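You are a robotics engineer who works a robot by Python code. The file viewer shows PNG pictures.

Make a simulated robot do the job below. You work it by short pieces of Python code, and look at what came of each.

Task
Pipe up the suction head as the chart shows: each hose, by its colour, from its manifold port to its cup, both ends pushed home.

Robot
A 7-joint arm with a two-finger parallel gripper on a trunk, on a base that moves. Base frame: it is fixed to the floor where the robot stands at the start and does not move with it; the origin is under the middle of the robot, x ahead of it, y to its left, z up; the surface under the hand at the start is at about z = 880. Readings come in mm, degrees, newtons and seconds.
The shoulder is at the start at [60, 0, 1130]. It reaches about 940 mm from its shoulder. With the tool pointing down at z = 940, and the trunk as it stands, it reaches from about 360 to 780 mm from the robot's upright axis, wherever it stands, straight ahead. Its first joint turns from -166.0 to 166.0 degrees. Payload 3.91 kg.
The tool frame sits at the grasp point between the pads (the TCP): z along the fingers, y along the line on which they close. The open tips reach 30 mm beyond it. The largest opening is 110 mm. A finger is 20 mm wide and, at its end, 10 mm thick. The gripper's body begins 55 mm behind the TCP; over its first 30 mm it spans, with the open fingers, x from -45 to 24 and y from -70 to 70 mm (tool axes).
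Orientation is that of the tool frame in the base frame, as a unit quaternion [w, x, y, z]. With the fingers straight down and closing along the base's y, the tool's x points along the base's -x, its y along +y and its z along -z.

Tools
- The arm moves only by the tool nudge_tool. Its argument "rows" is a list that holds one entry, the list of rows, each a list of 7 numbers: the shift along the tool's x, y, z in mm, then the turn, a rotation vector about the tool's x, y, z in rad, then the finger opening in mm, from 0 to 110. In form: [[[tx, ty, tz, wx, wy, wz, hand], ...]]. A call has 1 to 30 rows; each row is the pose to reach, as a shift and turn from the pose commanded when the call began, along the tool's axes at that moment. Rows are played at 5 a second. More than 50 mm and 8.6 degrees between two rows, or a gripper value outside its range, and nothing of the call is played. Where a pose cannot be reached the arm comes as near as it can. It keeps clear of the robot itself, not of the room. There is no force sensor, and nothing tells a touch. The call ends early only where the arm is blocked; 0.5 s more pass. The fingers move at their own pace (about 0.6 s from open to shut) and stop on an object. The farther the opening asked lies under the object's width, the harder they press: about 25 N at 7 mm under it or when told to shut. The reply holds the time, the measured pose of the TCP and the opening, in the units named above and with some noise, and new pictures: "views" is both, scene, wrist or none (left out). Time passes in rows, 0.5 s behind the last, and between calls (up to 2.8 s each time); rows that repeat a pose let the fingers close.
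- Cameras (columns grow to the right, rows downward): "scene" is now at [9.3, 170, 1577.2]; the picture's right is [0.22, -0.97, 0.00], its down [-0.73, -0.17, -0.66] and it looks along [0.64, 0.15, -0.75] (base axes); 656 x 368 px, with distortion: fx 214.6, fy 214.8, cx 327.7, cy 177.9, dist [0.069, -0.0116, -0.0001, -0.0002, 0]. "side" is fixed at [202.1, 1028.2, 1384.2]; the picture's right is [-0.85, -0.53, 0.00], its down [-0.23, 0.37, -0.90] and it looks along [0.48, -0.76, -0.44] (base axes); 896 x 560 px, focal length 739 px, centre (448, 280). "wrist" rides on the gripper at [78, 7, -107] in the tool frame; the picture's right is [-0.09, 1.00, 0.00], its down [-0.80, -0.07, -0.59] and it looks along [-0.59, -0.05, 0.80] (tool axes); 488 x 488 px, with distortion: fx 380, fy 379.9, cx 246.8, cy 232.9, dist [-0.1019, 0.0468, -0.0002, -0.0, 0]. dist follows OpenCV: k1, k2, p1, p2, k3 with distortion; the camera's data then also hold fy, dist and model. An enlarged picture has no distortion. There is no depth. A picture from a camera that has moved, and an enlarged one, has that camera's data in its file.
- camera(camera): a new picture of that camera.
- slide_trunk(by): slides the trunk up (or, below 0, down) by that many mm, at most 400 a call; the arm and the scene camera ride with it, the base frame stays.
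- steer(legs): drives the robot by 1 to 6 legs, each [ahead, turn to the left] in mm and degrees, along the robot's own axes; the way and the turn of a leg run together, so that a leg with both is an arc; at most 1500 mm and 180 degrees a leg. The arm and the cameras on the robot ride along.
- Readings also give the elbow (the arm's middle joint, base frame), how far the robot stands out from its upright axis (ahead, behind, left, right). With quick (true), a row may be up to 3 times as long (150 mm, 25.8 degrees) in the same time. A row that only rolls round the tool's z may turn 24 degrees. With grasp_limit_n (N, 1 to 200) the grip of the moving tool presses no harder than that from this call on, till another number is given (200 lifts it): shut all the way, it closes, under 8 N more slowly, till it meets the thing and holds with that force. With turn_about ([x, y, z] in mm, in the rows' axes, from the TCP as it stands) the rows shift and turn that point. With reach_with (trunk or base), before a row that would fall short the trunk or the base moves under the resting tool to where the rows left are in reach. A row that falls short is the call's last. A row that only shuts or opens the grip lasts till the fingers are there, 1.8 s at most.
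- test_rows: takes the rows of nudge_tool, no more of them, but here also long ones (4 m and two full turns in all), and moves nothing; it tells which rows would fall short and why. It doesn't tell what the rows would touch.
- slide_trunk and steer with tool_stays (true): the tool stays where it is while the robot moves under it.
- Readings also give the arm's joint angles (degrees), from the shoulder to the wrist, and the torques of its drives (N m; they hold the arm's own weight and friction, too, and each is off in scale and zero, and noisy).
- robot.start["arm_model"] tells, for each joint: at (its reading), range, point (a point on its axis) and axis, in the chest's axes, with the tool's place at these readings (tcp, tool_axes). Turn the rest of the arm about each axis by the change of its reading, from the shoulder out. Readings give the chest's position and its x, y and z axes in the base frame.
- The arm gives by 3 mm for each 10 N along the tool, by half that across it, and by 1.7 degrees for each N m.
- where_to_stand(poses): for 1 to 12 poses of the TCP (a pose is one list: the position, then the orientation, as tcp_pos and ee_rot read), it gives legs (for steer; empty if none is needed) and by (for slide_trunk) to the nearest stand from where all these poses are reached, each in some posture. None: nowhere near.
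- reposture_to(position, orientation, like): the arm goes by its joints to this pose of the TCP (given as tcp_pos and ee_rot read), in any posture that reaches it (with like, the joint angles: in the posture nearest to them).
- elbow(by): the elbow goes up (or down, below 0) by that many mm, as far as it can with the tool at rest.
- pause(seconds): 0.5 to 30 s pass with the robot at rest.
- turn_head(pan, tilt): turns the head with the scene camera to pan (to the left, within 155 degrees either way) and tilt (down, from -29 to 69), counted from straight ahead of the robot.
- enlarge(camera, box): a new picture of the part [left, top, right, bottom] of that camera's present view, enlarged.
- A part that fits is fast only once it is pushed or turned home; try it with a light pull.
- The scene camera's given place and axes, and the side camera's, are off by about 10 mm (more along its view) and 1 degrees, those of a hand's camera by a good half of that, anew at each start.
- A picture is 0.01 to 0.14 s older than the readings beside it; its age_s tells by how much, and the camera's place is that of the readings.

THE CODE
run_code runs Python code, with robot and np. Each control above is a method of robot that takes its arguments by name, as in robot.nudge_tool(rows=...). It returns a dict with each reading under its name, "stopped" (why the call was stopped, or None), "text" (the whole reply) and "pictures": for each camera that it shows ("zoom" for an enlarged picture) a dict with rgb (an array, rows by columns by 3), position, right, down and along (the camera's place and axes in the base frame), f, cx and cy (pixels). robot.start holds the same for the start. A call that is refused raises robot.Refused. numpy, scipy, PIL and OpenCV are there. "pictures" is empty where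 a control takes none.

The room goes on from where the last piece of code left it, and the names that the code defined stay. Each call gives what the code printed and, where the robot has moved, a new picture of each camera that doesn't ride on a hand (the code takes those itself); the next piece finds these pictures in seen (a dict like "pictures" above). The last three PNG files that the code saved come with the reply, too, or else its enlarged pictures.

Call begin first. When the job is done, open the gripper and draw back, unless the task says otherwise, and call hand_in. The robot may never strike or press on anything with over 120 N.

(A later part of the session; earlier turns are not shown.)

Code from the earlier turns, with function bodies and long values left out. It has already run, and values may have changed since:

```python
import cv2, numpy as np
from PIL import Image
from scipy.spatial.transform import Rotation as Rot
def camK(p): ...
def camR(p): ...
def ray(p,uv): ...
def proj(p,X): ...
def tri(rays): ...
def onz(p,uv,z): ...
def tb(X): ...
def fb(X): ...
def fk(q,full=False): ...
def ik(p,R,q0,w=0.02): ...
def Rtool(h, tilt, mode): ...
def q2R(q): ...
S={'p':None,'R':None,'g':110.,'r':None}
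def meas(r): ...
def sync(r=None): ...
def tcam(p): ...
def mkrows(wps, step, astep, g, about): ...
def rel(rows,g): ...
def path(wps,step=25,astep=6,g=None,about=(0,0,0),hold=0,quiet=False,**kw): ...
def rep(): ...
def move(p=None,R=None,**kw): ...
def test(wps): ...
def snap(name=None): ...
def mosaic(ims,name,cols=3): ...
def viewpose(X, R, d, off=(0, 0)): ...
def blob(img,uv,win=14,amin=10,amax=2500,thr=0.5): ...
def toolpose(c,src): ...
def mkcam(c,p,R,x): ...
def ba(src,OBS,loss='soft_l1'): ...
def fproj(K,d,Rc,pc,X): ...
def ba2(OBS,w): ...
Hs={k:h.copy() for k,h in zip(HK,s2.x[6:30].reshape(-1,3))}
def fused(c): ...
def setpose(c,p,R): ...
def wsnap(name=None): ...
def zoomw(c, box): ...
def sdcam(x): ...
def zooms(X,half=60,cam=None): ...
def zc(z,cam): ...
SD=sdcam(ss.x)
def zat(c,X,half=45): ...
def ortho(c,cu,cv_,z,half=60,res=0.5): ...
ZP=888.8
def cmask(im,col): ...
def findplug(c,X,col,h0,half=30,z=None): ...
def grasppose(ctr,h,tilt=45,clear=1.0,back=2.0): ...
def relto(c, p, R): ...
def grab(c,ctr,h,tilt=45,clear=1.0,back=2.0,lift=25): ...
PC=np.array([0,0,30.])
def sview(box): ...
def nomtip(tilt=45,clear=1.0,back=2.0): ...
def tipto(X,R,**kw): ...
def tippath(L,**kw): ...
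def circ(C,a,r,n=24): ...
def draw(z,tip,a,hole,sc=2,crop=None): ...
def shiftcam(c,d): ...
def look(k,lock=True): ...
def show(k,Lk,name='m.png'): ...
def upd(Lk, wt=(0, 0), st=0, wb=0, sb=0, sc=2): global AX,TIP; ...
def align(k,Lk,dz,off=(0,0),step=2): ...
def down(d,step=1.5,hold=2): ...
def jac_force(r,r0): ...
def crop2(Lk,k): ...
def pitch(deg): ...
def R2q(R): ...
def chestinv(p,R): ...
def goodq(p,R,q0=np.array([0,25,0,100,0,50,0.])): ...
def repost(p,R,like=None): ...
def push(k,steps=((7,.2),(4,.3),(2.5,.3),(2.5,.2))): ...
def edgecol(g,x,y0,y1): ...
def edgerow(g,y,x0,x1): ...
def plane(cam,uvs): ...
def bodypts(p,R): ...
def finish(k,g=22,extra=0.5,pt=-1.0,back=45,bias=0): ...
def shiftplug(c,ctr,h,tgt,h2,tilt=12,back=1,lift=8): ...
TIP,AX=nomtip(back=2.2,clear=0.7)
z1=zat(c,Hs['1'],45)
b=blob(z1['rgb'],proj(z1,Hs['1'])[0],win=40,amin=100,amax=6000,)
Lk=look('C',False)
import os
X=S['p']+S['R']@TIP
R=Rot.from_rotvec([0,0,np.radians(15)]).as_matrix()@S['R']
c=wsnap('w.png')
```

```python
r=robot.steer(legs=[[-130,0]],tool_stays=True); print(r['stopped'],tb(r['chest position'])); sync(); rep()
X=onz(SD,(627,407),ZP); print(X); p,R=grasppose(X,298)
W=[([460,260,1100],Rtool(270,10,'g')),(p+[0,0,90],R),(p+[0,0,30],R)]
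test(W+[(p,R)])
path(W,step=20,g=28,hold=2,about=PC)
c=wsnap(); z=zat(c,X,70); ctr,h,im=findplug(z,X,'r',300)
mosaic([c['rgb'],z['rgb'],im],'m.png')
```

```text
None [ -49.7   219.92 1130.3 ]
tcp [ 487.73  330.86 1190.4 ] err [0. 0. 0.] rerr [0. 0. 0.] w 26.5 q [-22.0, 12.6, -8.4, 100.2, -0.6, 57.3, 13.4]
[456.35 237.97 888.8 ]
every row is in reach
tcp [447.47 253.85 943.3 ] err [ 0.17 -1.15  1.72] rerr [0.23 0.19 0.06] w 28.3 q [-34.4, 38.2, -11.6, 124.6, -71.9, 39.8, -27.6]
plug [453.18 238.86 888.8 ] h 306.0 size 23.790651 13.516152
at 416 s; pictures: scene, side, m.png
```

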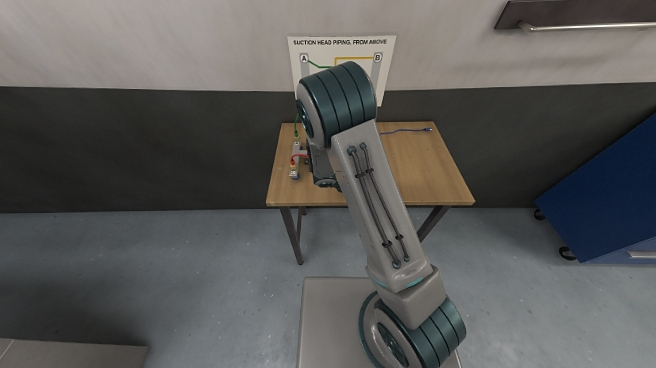

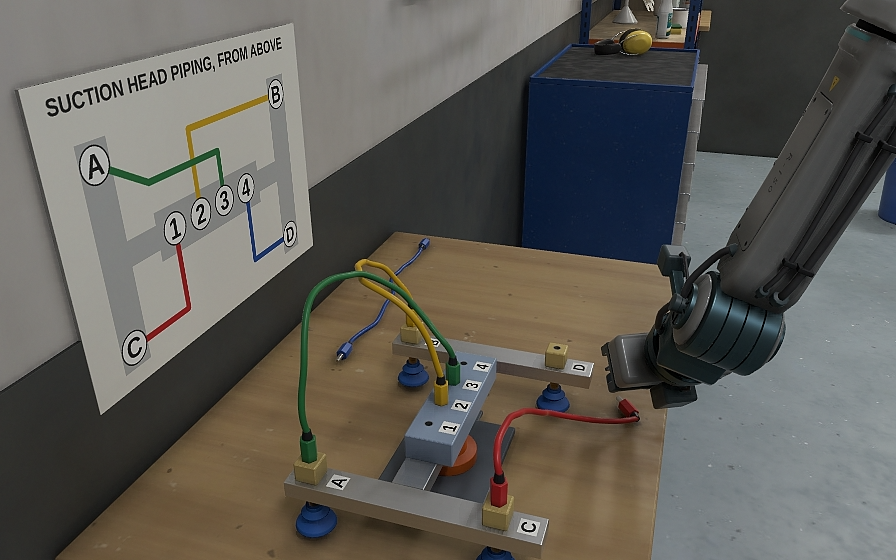

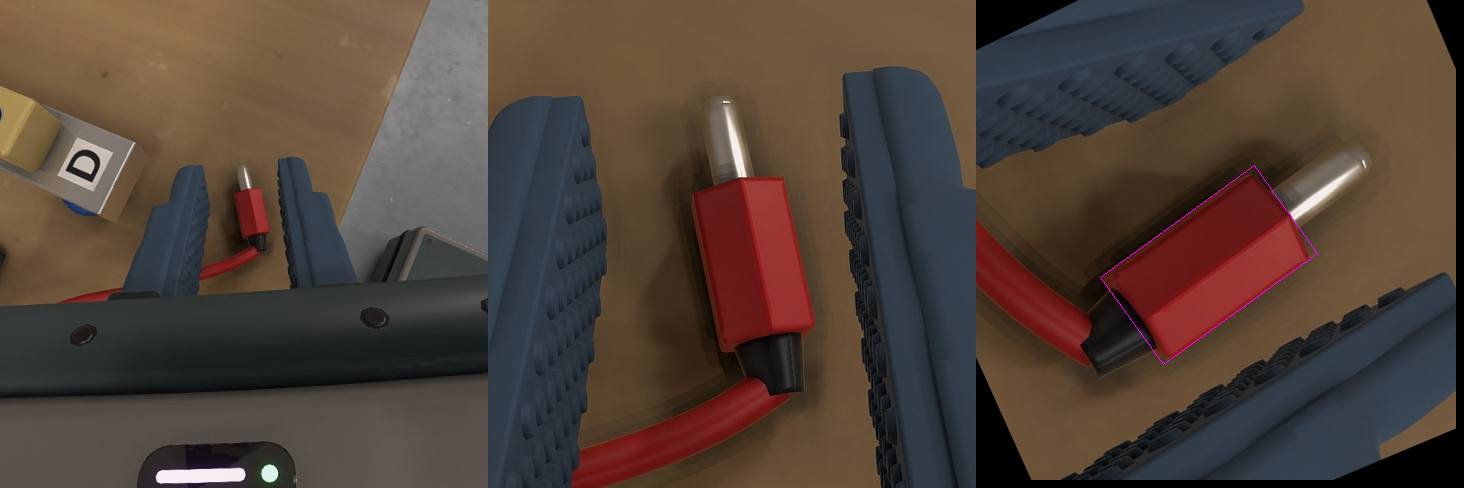

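```python
def grab2(c,ctr,h,col,tilt=45,clear=0.8,back=2.0,lift=25,g=None):
    p,R=relto(c,*grasppose(ctr,h,tilt,clear,back))
    move(p+[0,0,14],R,step=10,astep=4,about=PC,g=g,hold=1,quiet=True); move(p+[0,0,2],R,step=4,hold=2,quiet=True)
    c=wsnap(); z=zat(c,ctr,65); c2,h2,im=findplug(z,ctr,col,h)
    if np.linalg.norm(c2-ctr)>5 or abs(h2-h)>12:
        mosaic([c['rgb'],z['rgb'],im],'m.png'); print('plug moved'); return None
    p,R=relto(c,*grasppose(c2,h2,tilt,clear,back)); print('corr',p-S['p']); move(p,R,step=2,astep=3,about=PC,hold=2)
    c0=wsnap(); z0=zoomw(c0,[180,110,300,230])
    move(g=0,hold=5,quiet=True); c1=wsnap(); z1=zoomw(c1,[180,110,300,230])
    move(p+[0,0,lift],step=8,hold=2); c2_=wsnap(); z2=zoomw(c2_,[180,110,300,230])
    mosaic([z0['rgb'],z1['rgb'],z2['rgb']],'m.png'); return z0,z1,z2
G=grab2(c,ctr,h,'r',g=22,back=1.8); TIP,AX=nomtip(back=1.8,clear=0.8)
```

```text
plug [452.94 239.55 888.8 ] h 305.7 size 24.499895 13.213276
corr [ 0.43 -0.8  -1.49]
tcp [440.19 255.63 909.9 ] err [-2.01  0.12 -1.21] rerr [0.17 0.22 0.  ] w 22.3 q [-36.8, 42.1, -13.9, 128.0, -86.4, 34.7, -16.4]
tcp [441.24 254.87 936.  ] err [-0.95 -0.63 -0.11] rerr [ 0.08  0.28 -0.04] w 13.2 q [-36.4, 37.9, -13.7, 128.7, -82.8, 35.7, -22.0]
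at 422 s; pictures: scene, side, m.png
```

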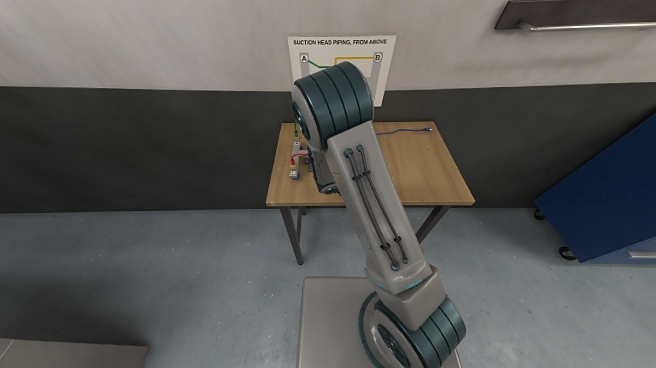

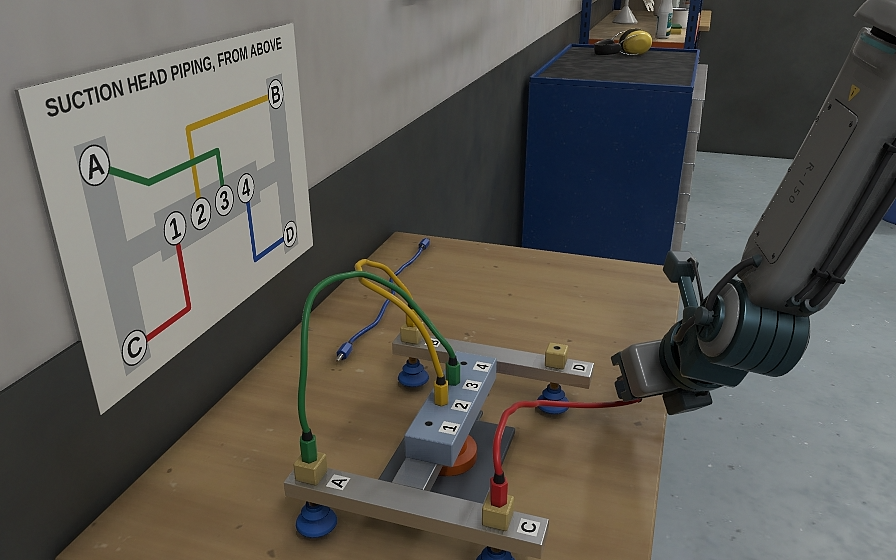

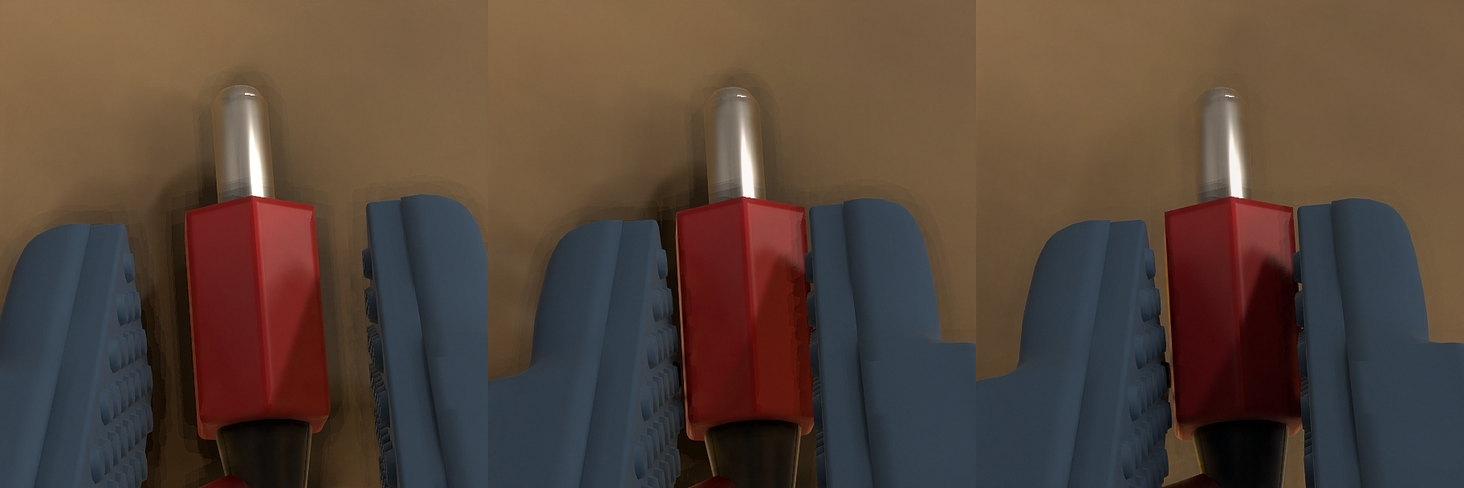

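```python
assert 12<S['r']['gripper_width']<14.8
R1=Rtool(15,45,'i'); ims=[]
L=[([462,240,1000],Rtool(295,30,'g')),([490,280,1060],Rtool(260,0,'g')),([530,340,1070],Rtool(40,25,'i'))]; L2=[([590,410,1035],Rtool(20,42,'i')),(Hs['1']+[0,0,25],R1)]
test([(np.array(X)-R@TIP,R) for X,R in L+L2+[(Hs['1']-[0,0,22],R1)]])
tippath(L,step=15,astep=5,hold=2); ims.append(sview([280,150,840,500]))
tippath(L2,step=10,astep=4,hold=2); ims.append(sview([280,170,840,520]))
mosaic(ims,'m.png',2); c=wsnap('w.png')
```

```text
every row is in reach
tcp [ 525.99  334.76 1119.9 ] err [ 0.69 -1.29  0.75] rerr [-0.09  0.07  0.02] w 13.2 q [-3.5, 17.6, 5.7, 108.8, 20.5, 34.1, -47.1]
tcp [ 597.32  430.36 1036.9 ] err [-1.42  0.32 -0.35] rerr [ 0.06  0.17 -0.03] w 13.2 q [-22.5, 32.1, -0.9, 109.3, 32.4, -7.3, -27.5]
at 431 s; pictures: scene, side, m.png, w.png
```

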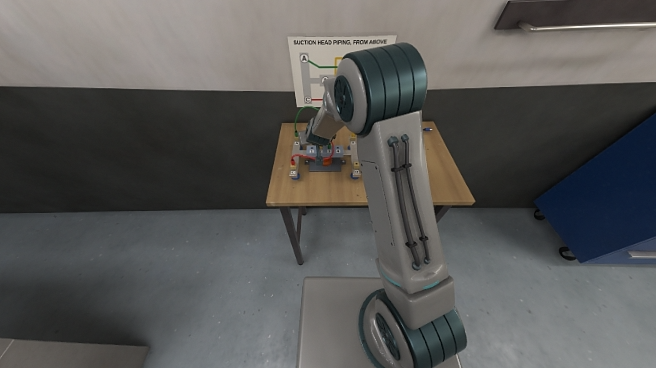

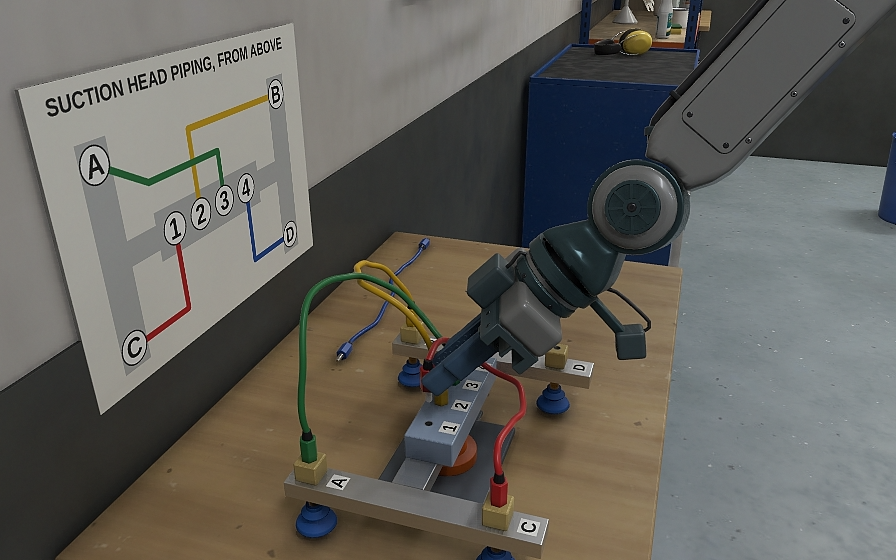

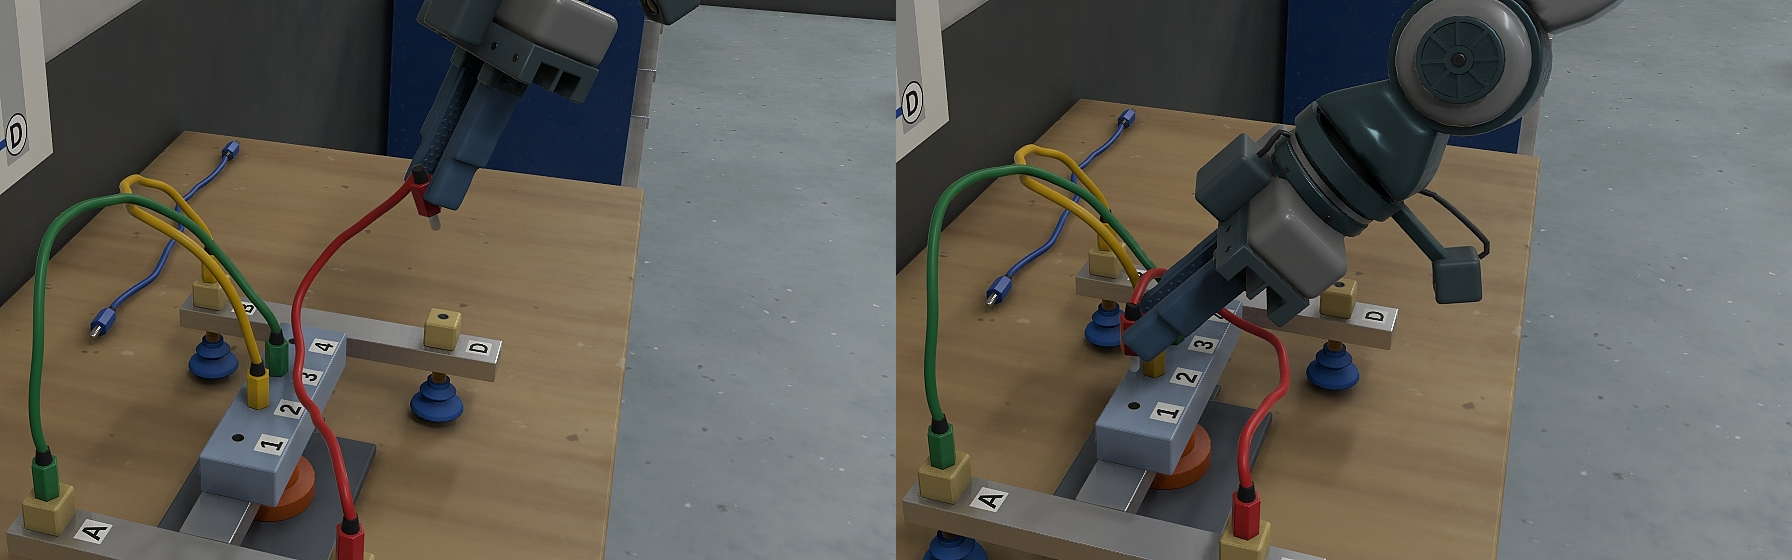

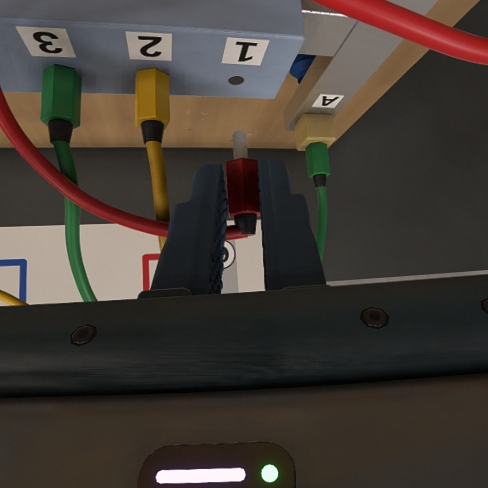

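```python
ims=[]
L=[([590,430,1100],R1),([570,480,1220],R1)]
test([(np.array(X)-R@TIP,R) for X,R in L])
tippath(L,step=12,astep=4,hold=3); ims.append(sview([200,50,896,540]))
tippath([([620,500,1180],R1)],step=10,hold=3); ims.append(sview([200,50,896,540]))
mosaic(ims,'m.png',2); c=wsnap('w.png')
```

```text
every row is in reach
tcp [ 548.06  472.63 1264.3 ] err [-0.12 -1.53  0.22] rerr [-0.    0.31 -0.19] w 13.1 q [-74.7, 18.2, -56.4, 98.7, 17.9, 26.9, -2.5]
tcp [ 597.74  493.08 1224.5 ] err [-0.45 -1.08  0.42] rerr [-0.    0.31 -0.19] w 13.1 q [-62.6, 27.2, -47.2, 91.9, 28.2, 25.5, -9.5]
at 439 s; pictures: scene, side, m.png, w.png
```

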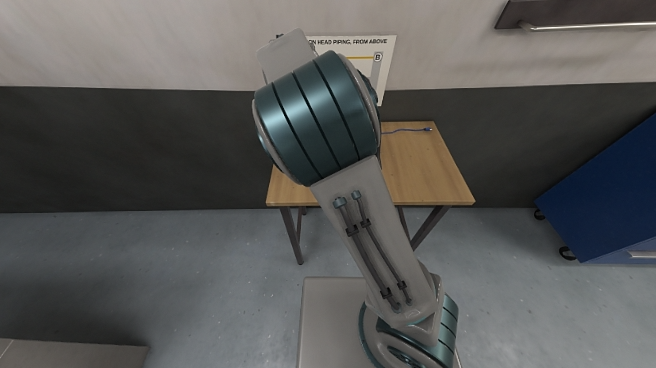

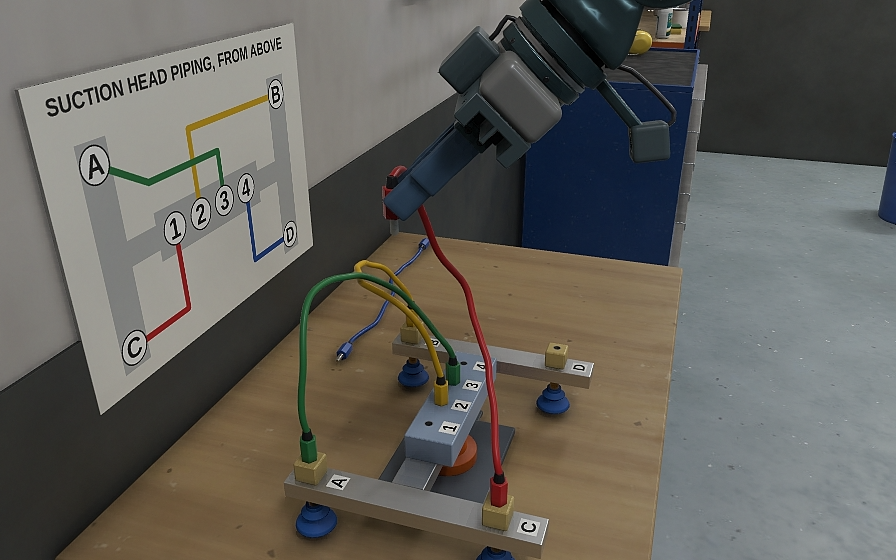

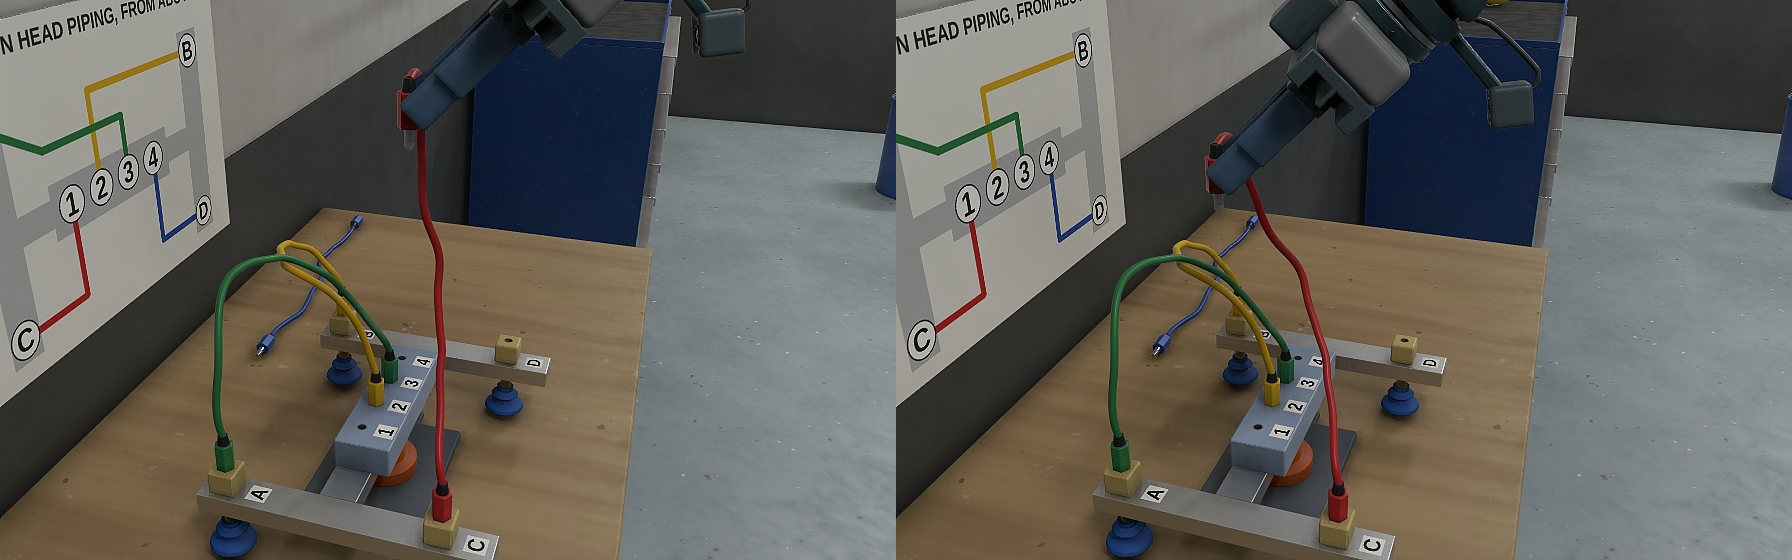

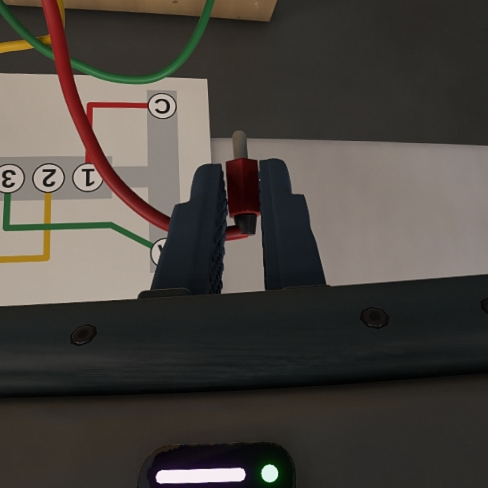

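```python
ims=[]
L=[([540,450,1225],R1),([490,450,1215],R1)]
test([(np.array(X)-R@TIP,R) for X,R in L])
tippath(L,step=10,astep=4,hold=3); ims.append(sview([200,20,896,540])); w1=wsnap()
tippath([([500,440,1150],R1)],step=8,hold=3); ims.append(sview([200,20,896,540])); w2=wsnap()
mosaic(ims,'m.png',2); mosaic([w1['rgb'],w2['rgb']],'w.png')
```

```text
every row is in reach
tcp [ 468.78  443.51 1259.5 ] err [ 0.6  -0.64  0.42] rerr [-0.    0.31 -0.19] w 13.1 q [-120.8, 7.1, -95.0, 114.0, -5.0, 22.7, 16.8]
tcp [ 478.14  434.27 1194.6 ] err [-0.04  0.12  0.52] rerr [-0.    0.31 -0.19] w 13.1 q [-91.4, 9.5, -67.7, 120.6, 2.8, 11.5, 9.4]
at 445 s; pictures: scene, side, m.png, w.png
```

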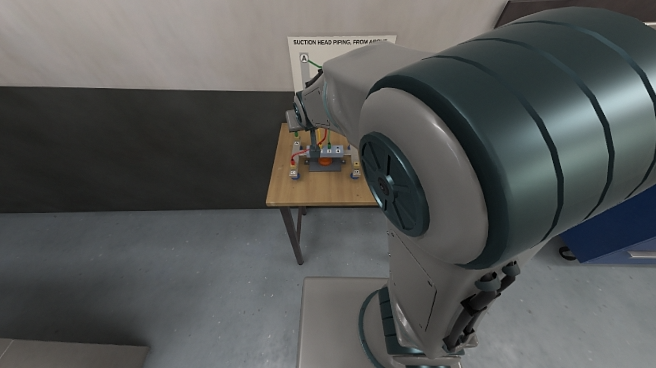

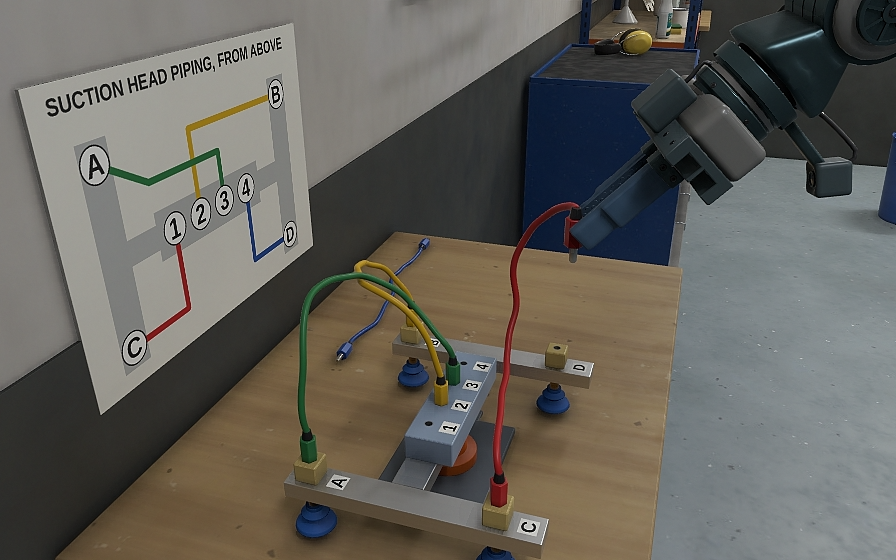

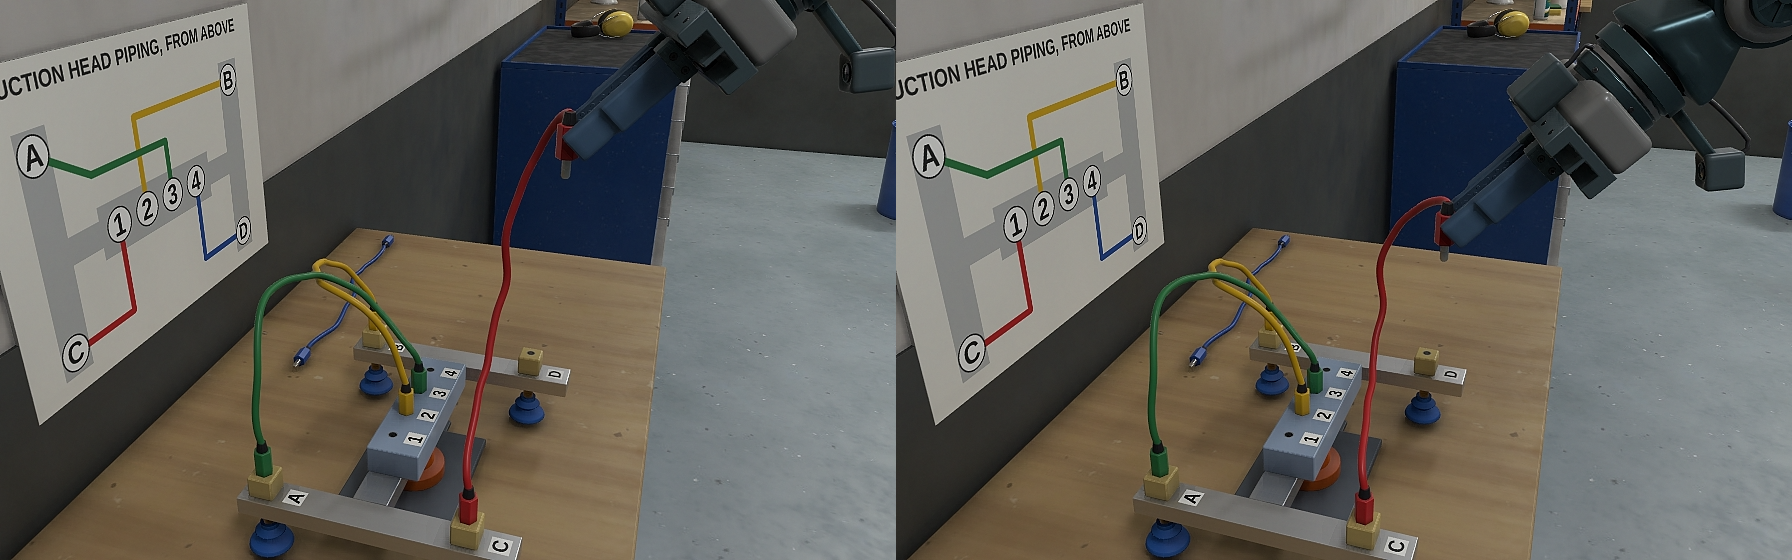

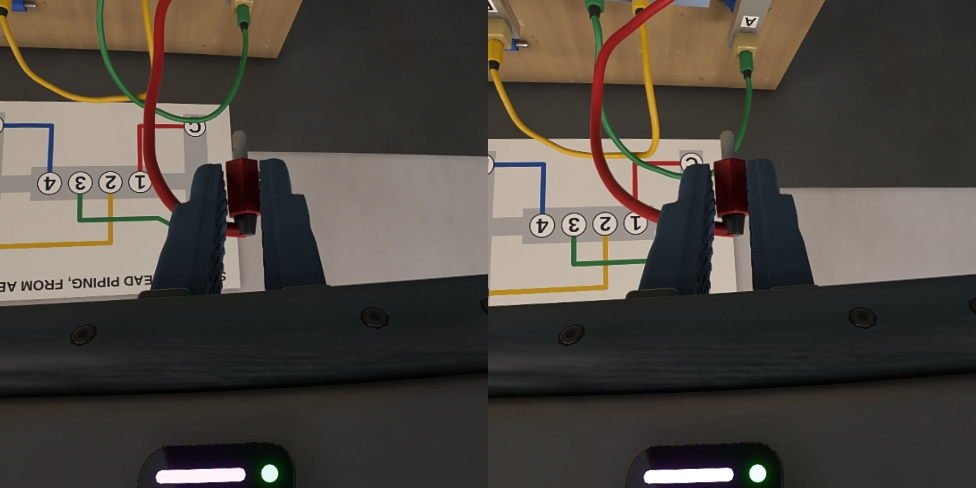

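```python
ims=[]
def jview():
    c=wsnap(); z=zoomw(c,[150,150,310,310]); X=c['tp']+c['tR']@(TIP-40*AX); zz=zooms(X,47); return np.vstack([z['rgb'],zz['rgb'][36:524,204:692]])
ims.append(jview())
tippath([([520,420,1150],Rtool(-30,40,'i'))],step=10,astep=4,hold=3); ims.append(jview())
tippath([([520,380,1150],Rtool(60,25,'i'))],step=10,astep=4,hold=3); ims.append(jview())
mosaic(ims,'m.png',3)
```

```text
tcp [ 503.46  427.91 1195.9 ] err [-0.38 -1.42  0.02] rerr [-0.04 -0.09 -0.14] w 13.1 q [-91.5, 40.9, -81.2, 101.9, 13.9, 42.5, 44.8]
tcp [ 517.19  374.45 1198.4 ] err [ 0.26 -0.22 -0.75] rerr [ 0.2   0.21 -0.02] w 13.1 q [-38.1, 17.6, -34.2, 98.0, 36.4, 57.4, -71.6]
at 454 s; pictures: scene, side, m.png
```

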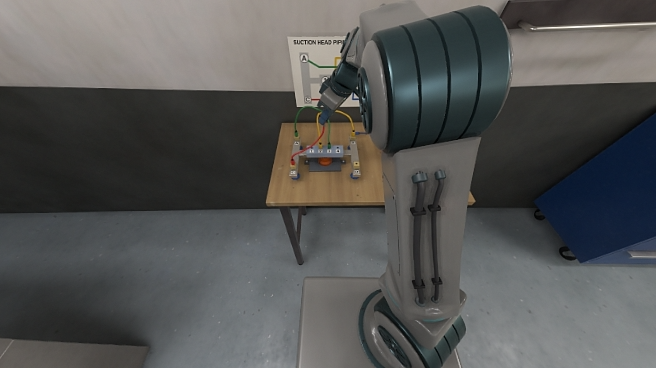

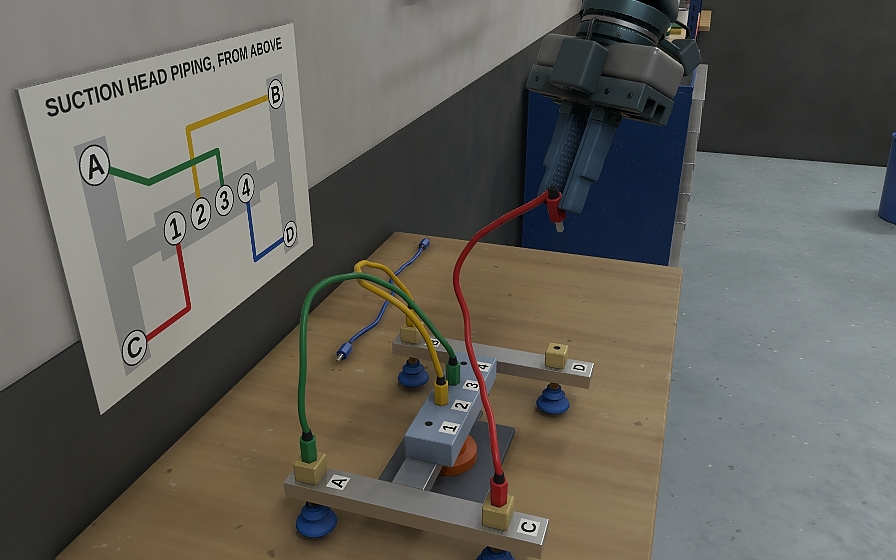

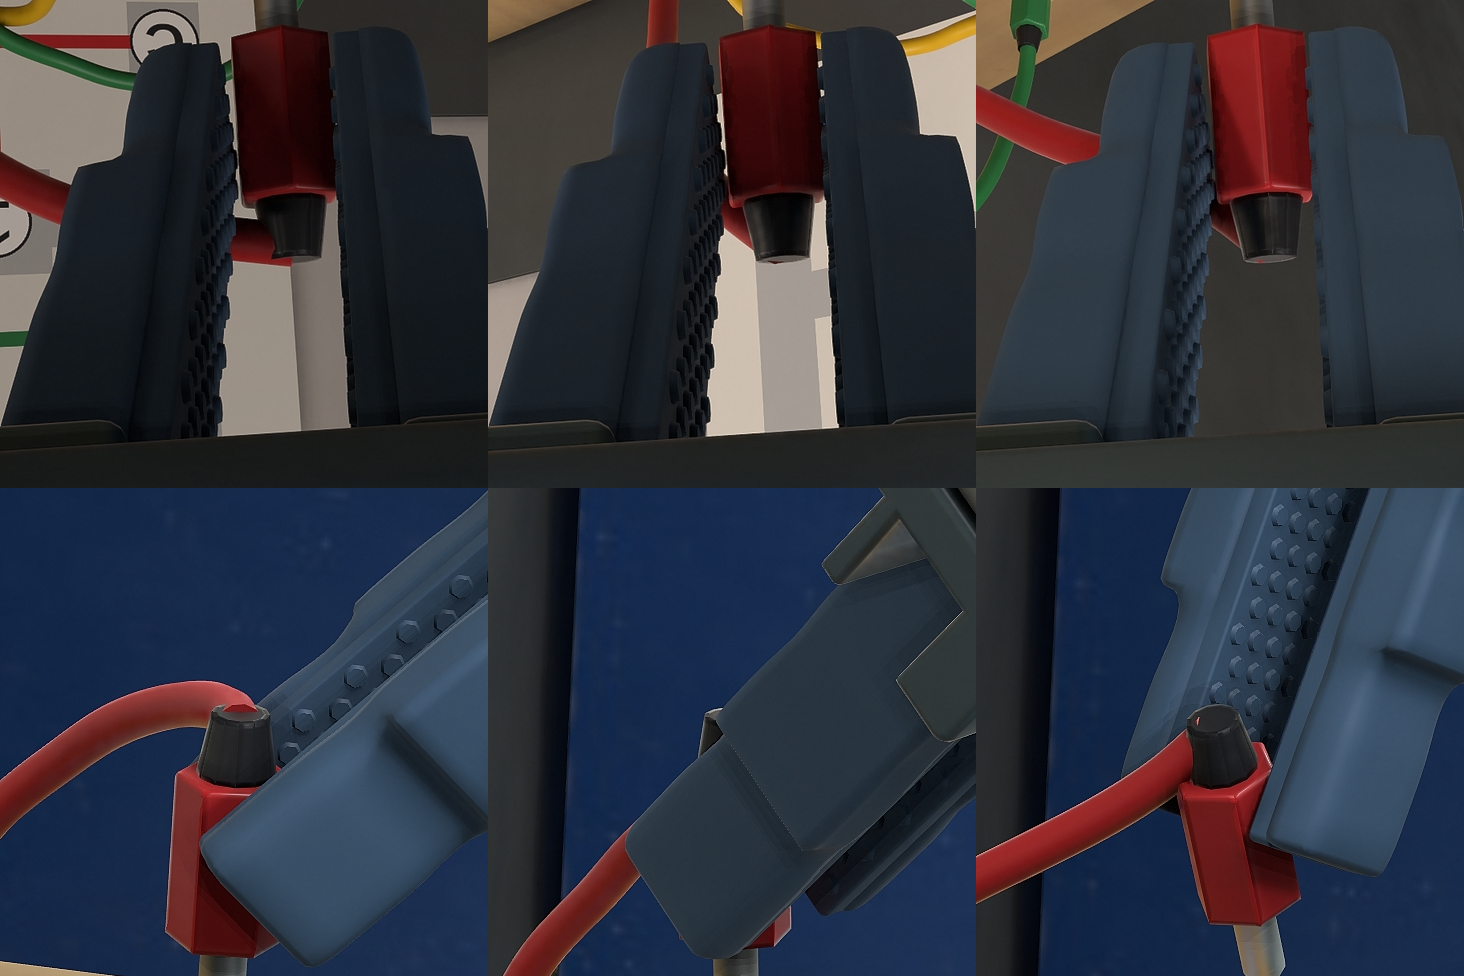

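```python
ims=[]
L=[([490,300,1120],Rtool(245,0,'g')),([455,255,1090],Rtool(235,40,'g'))]
test([(np.array(X)-R@TIP,R) for X,R in L+[([430,215,1090],Rtool(215,45,'g'))]])
tippath(L,step=12,astep=4,hold=3); ims.append(jview()); s1=sview([330,100,896,540])
tippath([([440,235,1090],Rtool(215,45,'g'))],step=6,astep=3,hold=3); ims.append(jview()); s2_=sview([330,100,896,540])
print(np.linalg.norm(S['p']+S['R']@(TIP-44*AX)-Hs['C']-[0,0,30]))
mosaic(ims,'m.png',3); mosaic([s1,s2_],'s.png')
```

```text
every row is in reach
tcp [ 480.01  289.44 1116.  ] err [ 0.95  0.08 -0.34] rerr [0.15 0.15 0.15] w 13.3 q [-47.4, 43.6, -45.9, 84.4, -0.9, 88.9, -52.5]
tcp [ 477.52  259.53 1111.8 ] err [ 1.41 -0.75 -0.78] rerr [-0.01 -0.07  0.05] w 13.3 q [-40.6, 49.4, -48.4, 78.8, 5.6, 100.7, -44.2]
271.3669763557103
at 461 s; pictures: scene, side, m.png, s.png
```

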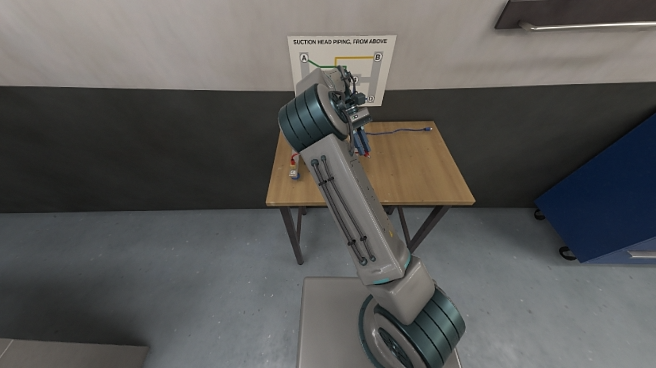

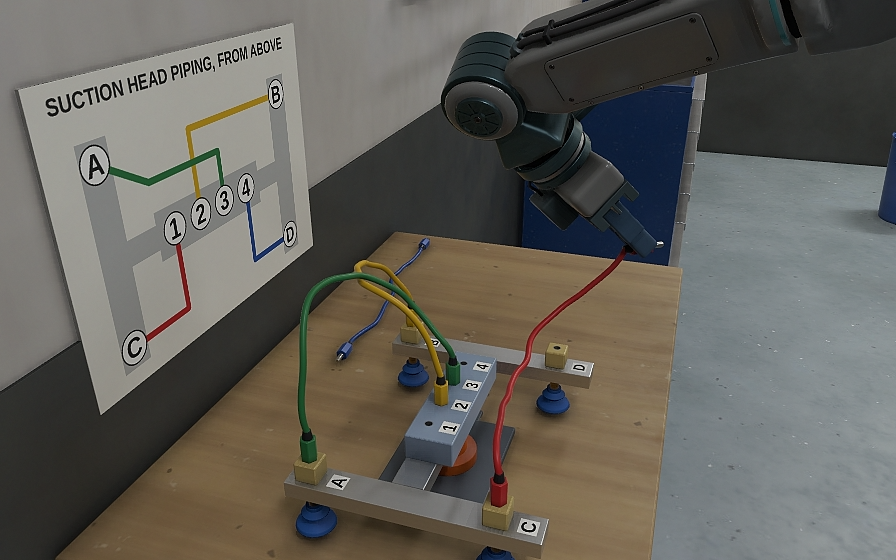

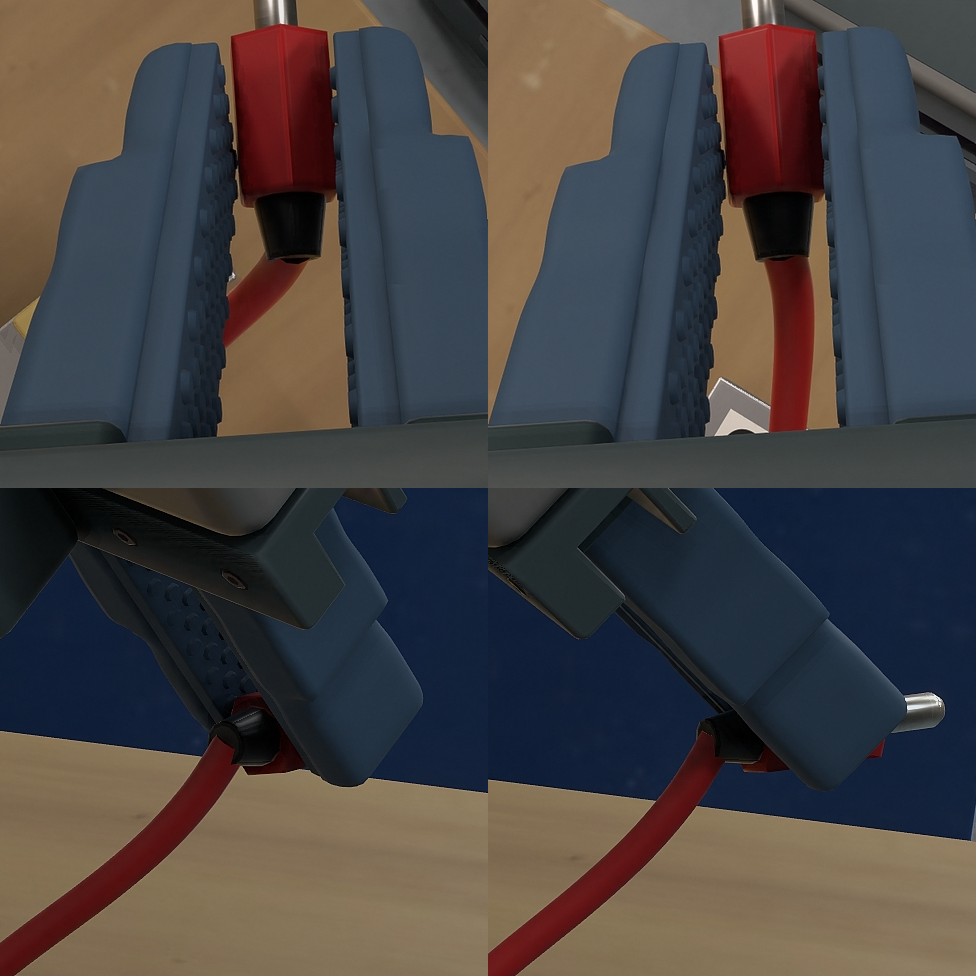

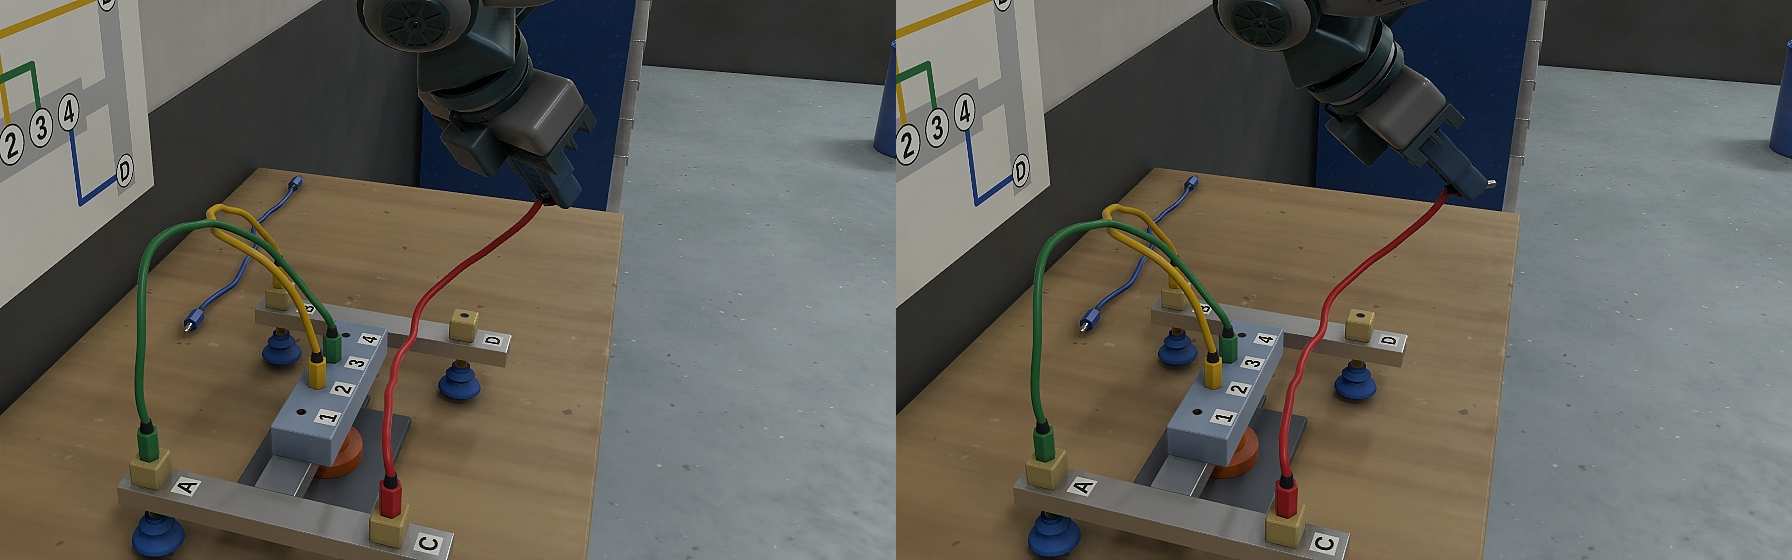

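```python
L=[([490,290,1060],Rtool(225,0,'g')),([530,350,1020],Rtool(30,30,'i')),([585,415,1005],Rtool(15,43,'i')),(Hs['1']+[0,0,22],R1),(Hs['1']+[0,0,9],R1)]
test([(np.array(X)-R@TIP,R) for X,R in L+[(Hs['1']-[0,0,22],R1)]])
tippath(L,step=10,astep=4,hold=3)
Lk=look('1'); show('1',Lk); Image.fromarray(Lk[0]['rgb']).save('w.png')
```

```text
every row is in reach
tcp [ 599.33  429.28 1022.3 ] err [ 0.58 -0.76  1.05] rerr [ 0.    0.06 -0.19] w 13.1 q [-47.2, 38.2, -32.9, 109.4, 128.4, 13.7, -112.0]
hole lock shift [-0.47  0.58 -0.65]
tip-hole [ 0.4  -0.23  9.48] axis [-0.  0. -1.]
at 469 s; pictures: scene, side, m.png, w.png
```

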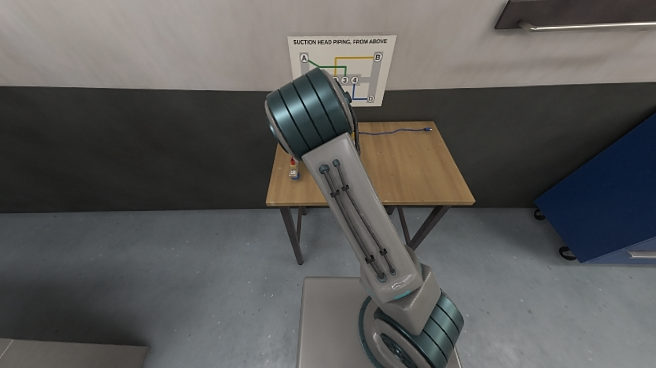

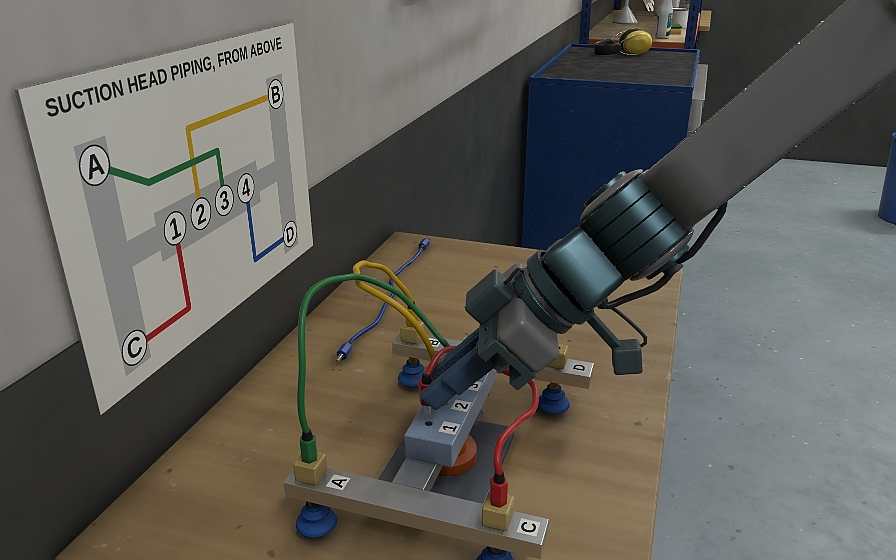

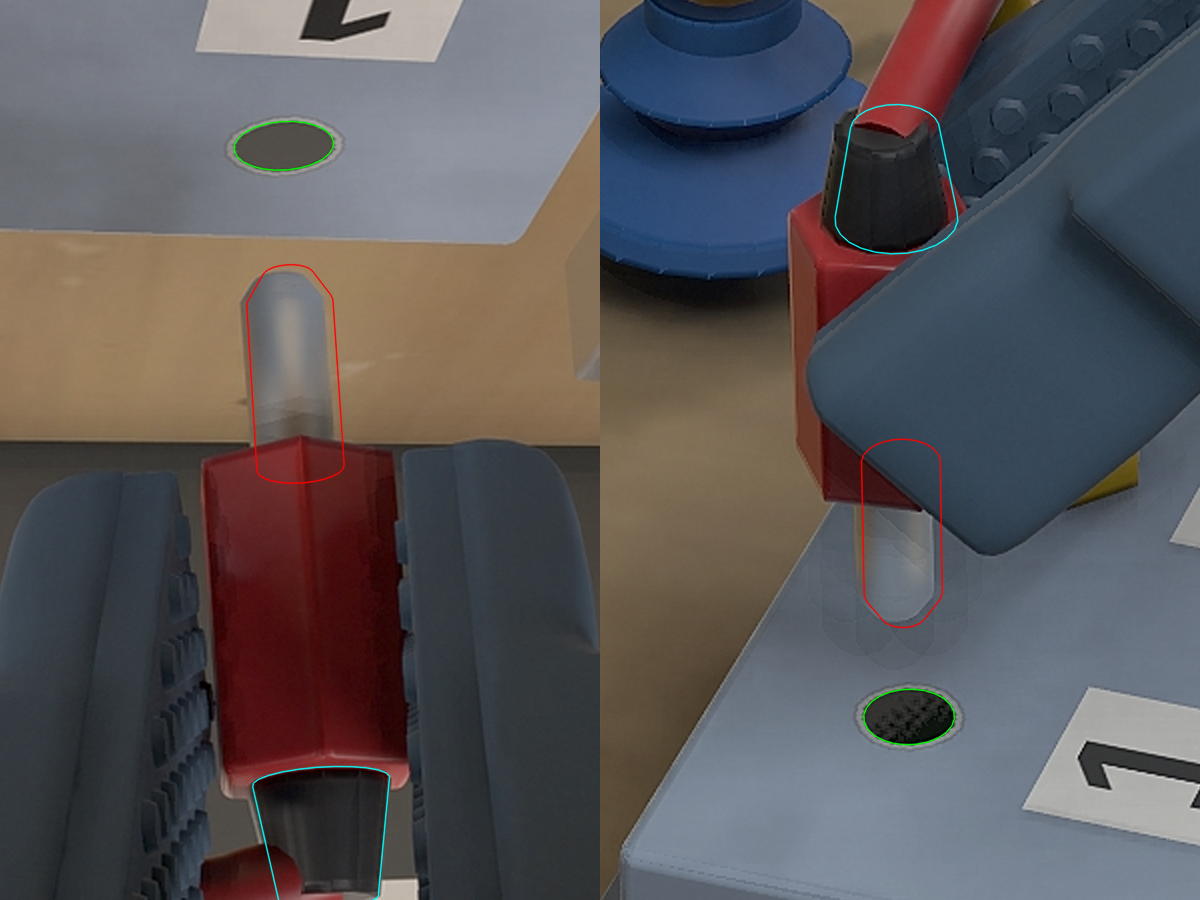

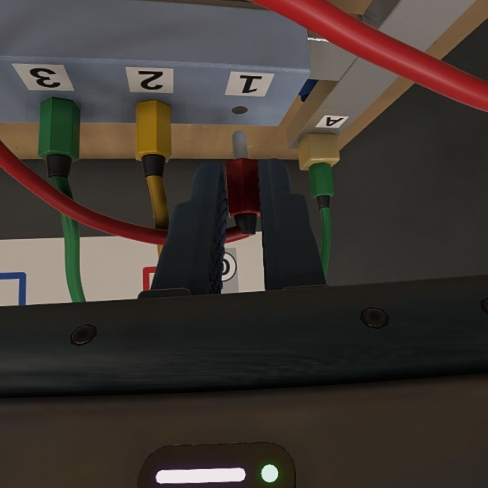

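```python
upd(Lk,wt=(-7,6),st=-7.5,wb=-2,sb=-14)
align('1',Lk,2.5); Lk=look('1',False); show('1',Lk,'a.png')
down(7); r0=S['r']; Lk=look('1',False); show('1',Lk,'b.png')
```

```text
TIP [14.7  -0.57 47.47] AX [ 0.71 -0.01  0.7 ] world axis [ -0.98  -1.1  -99.99]
tcp [ 597.63  430.39 1013.1 ] err [ 0.43  0.2  -0.76] rerr [-0.15  0.11 -0.11] w 13.1 q [-49.3, 40.0, -35.7, 110.2, 131.6, 16.5, -113.4]
tip-hole [-0.21  0.37  2.04] axis [-0. -0. -1.]
tcp [ 597.19  430.7  1008.4 ] err [-0.01  0.51  1.54] rerr [-0.14 -0.14 -0.11] w 13.1 q [-50.2, 41.2, -36.8, 110.3, 133.1, 17.7, -113.9]
tq [0.87, -17.5, -2.93, -4.67, 0.17, 0.17, 0.01]
tip-hole [-0.24  0.2  -3.56] axis [ 0. -0. -1.]
at 472 s; pictures: scene, side, a.png, b.png
```

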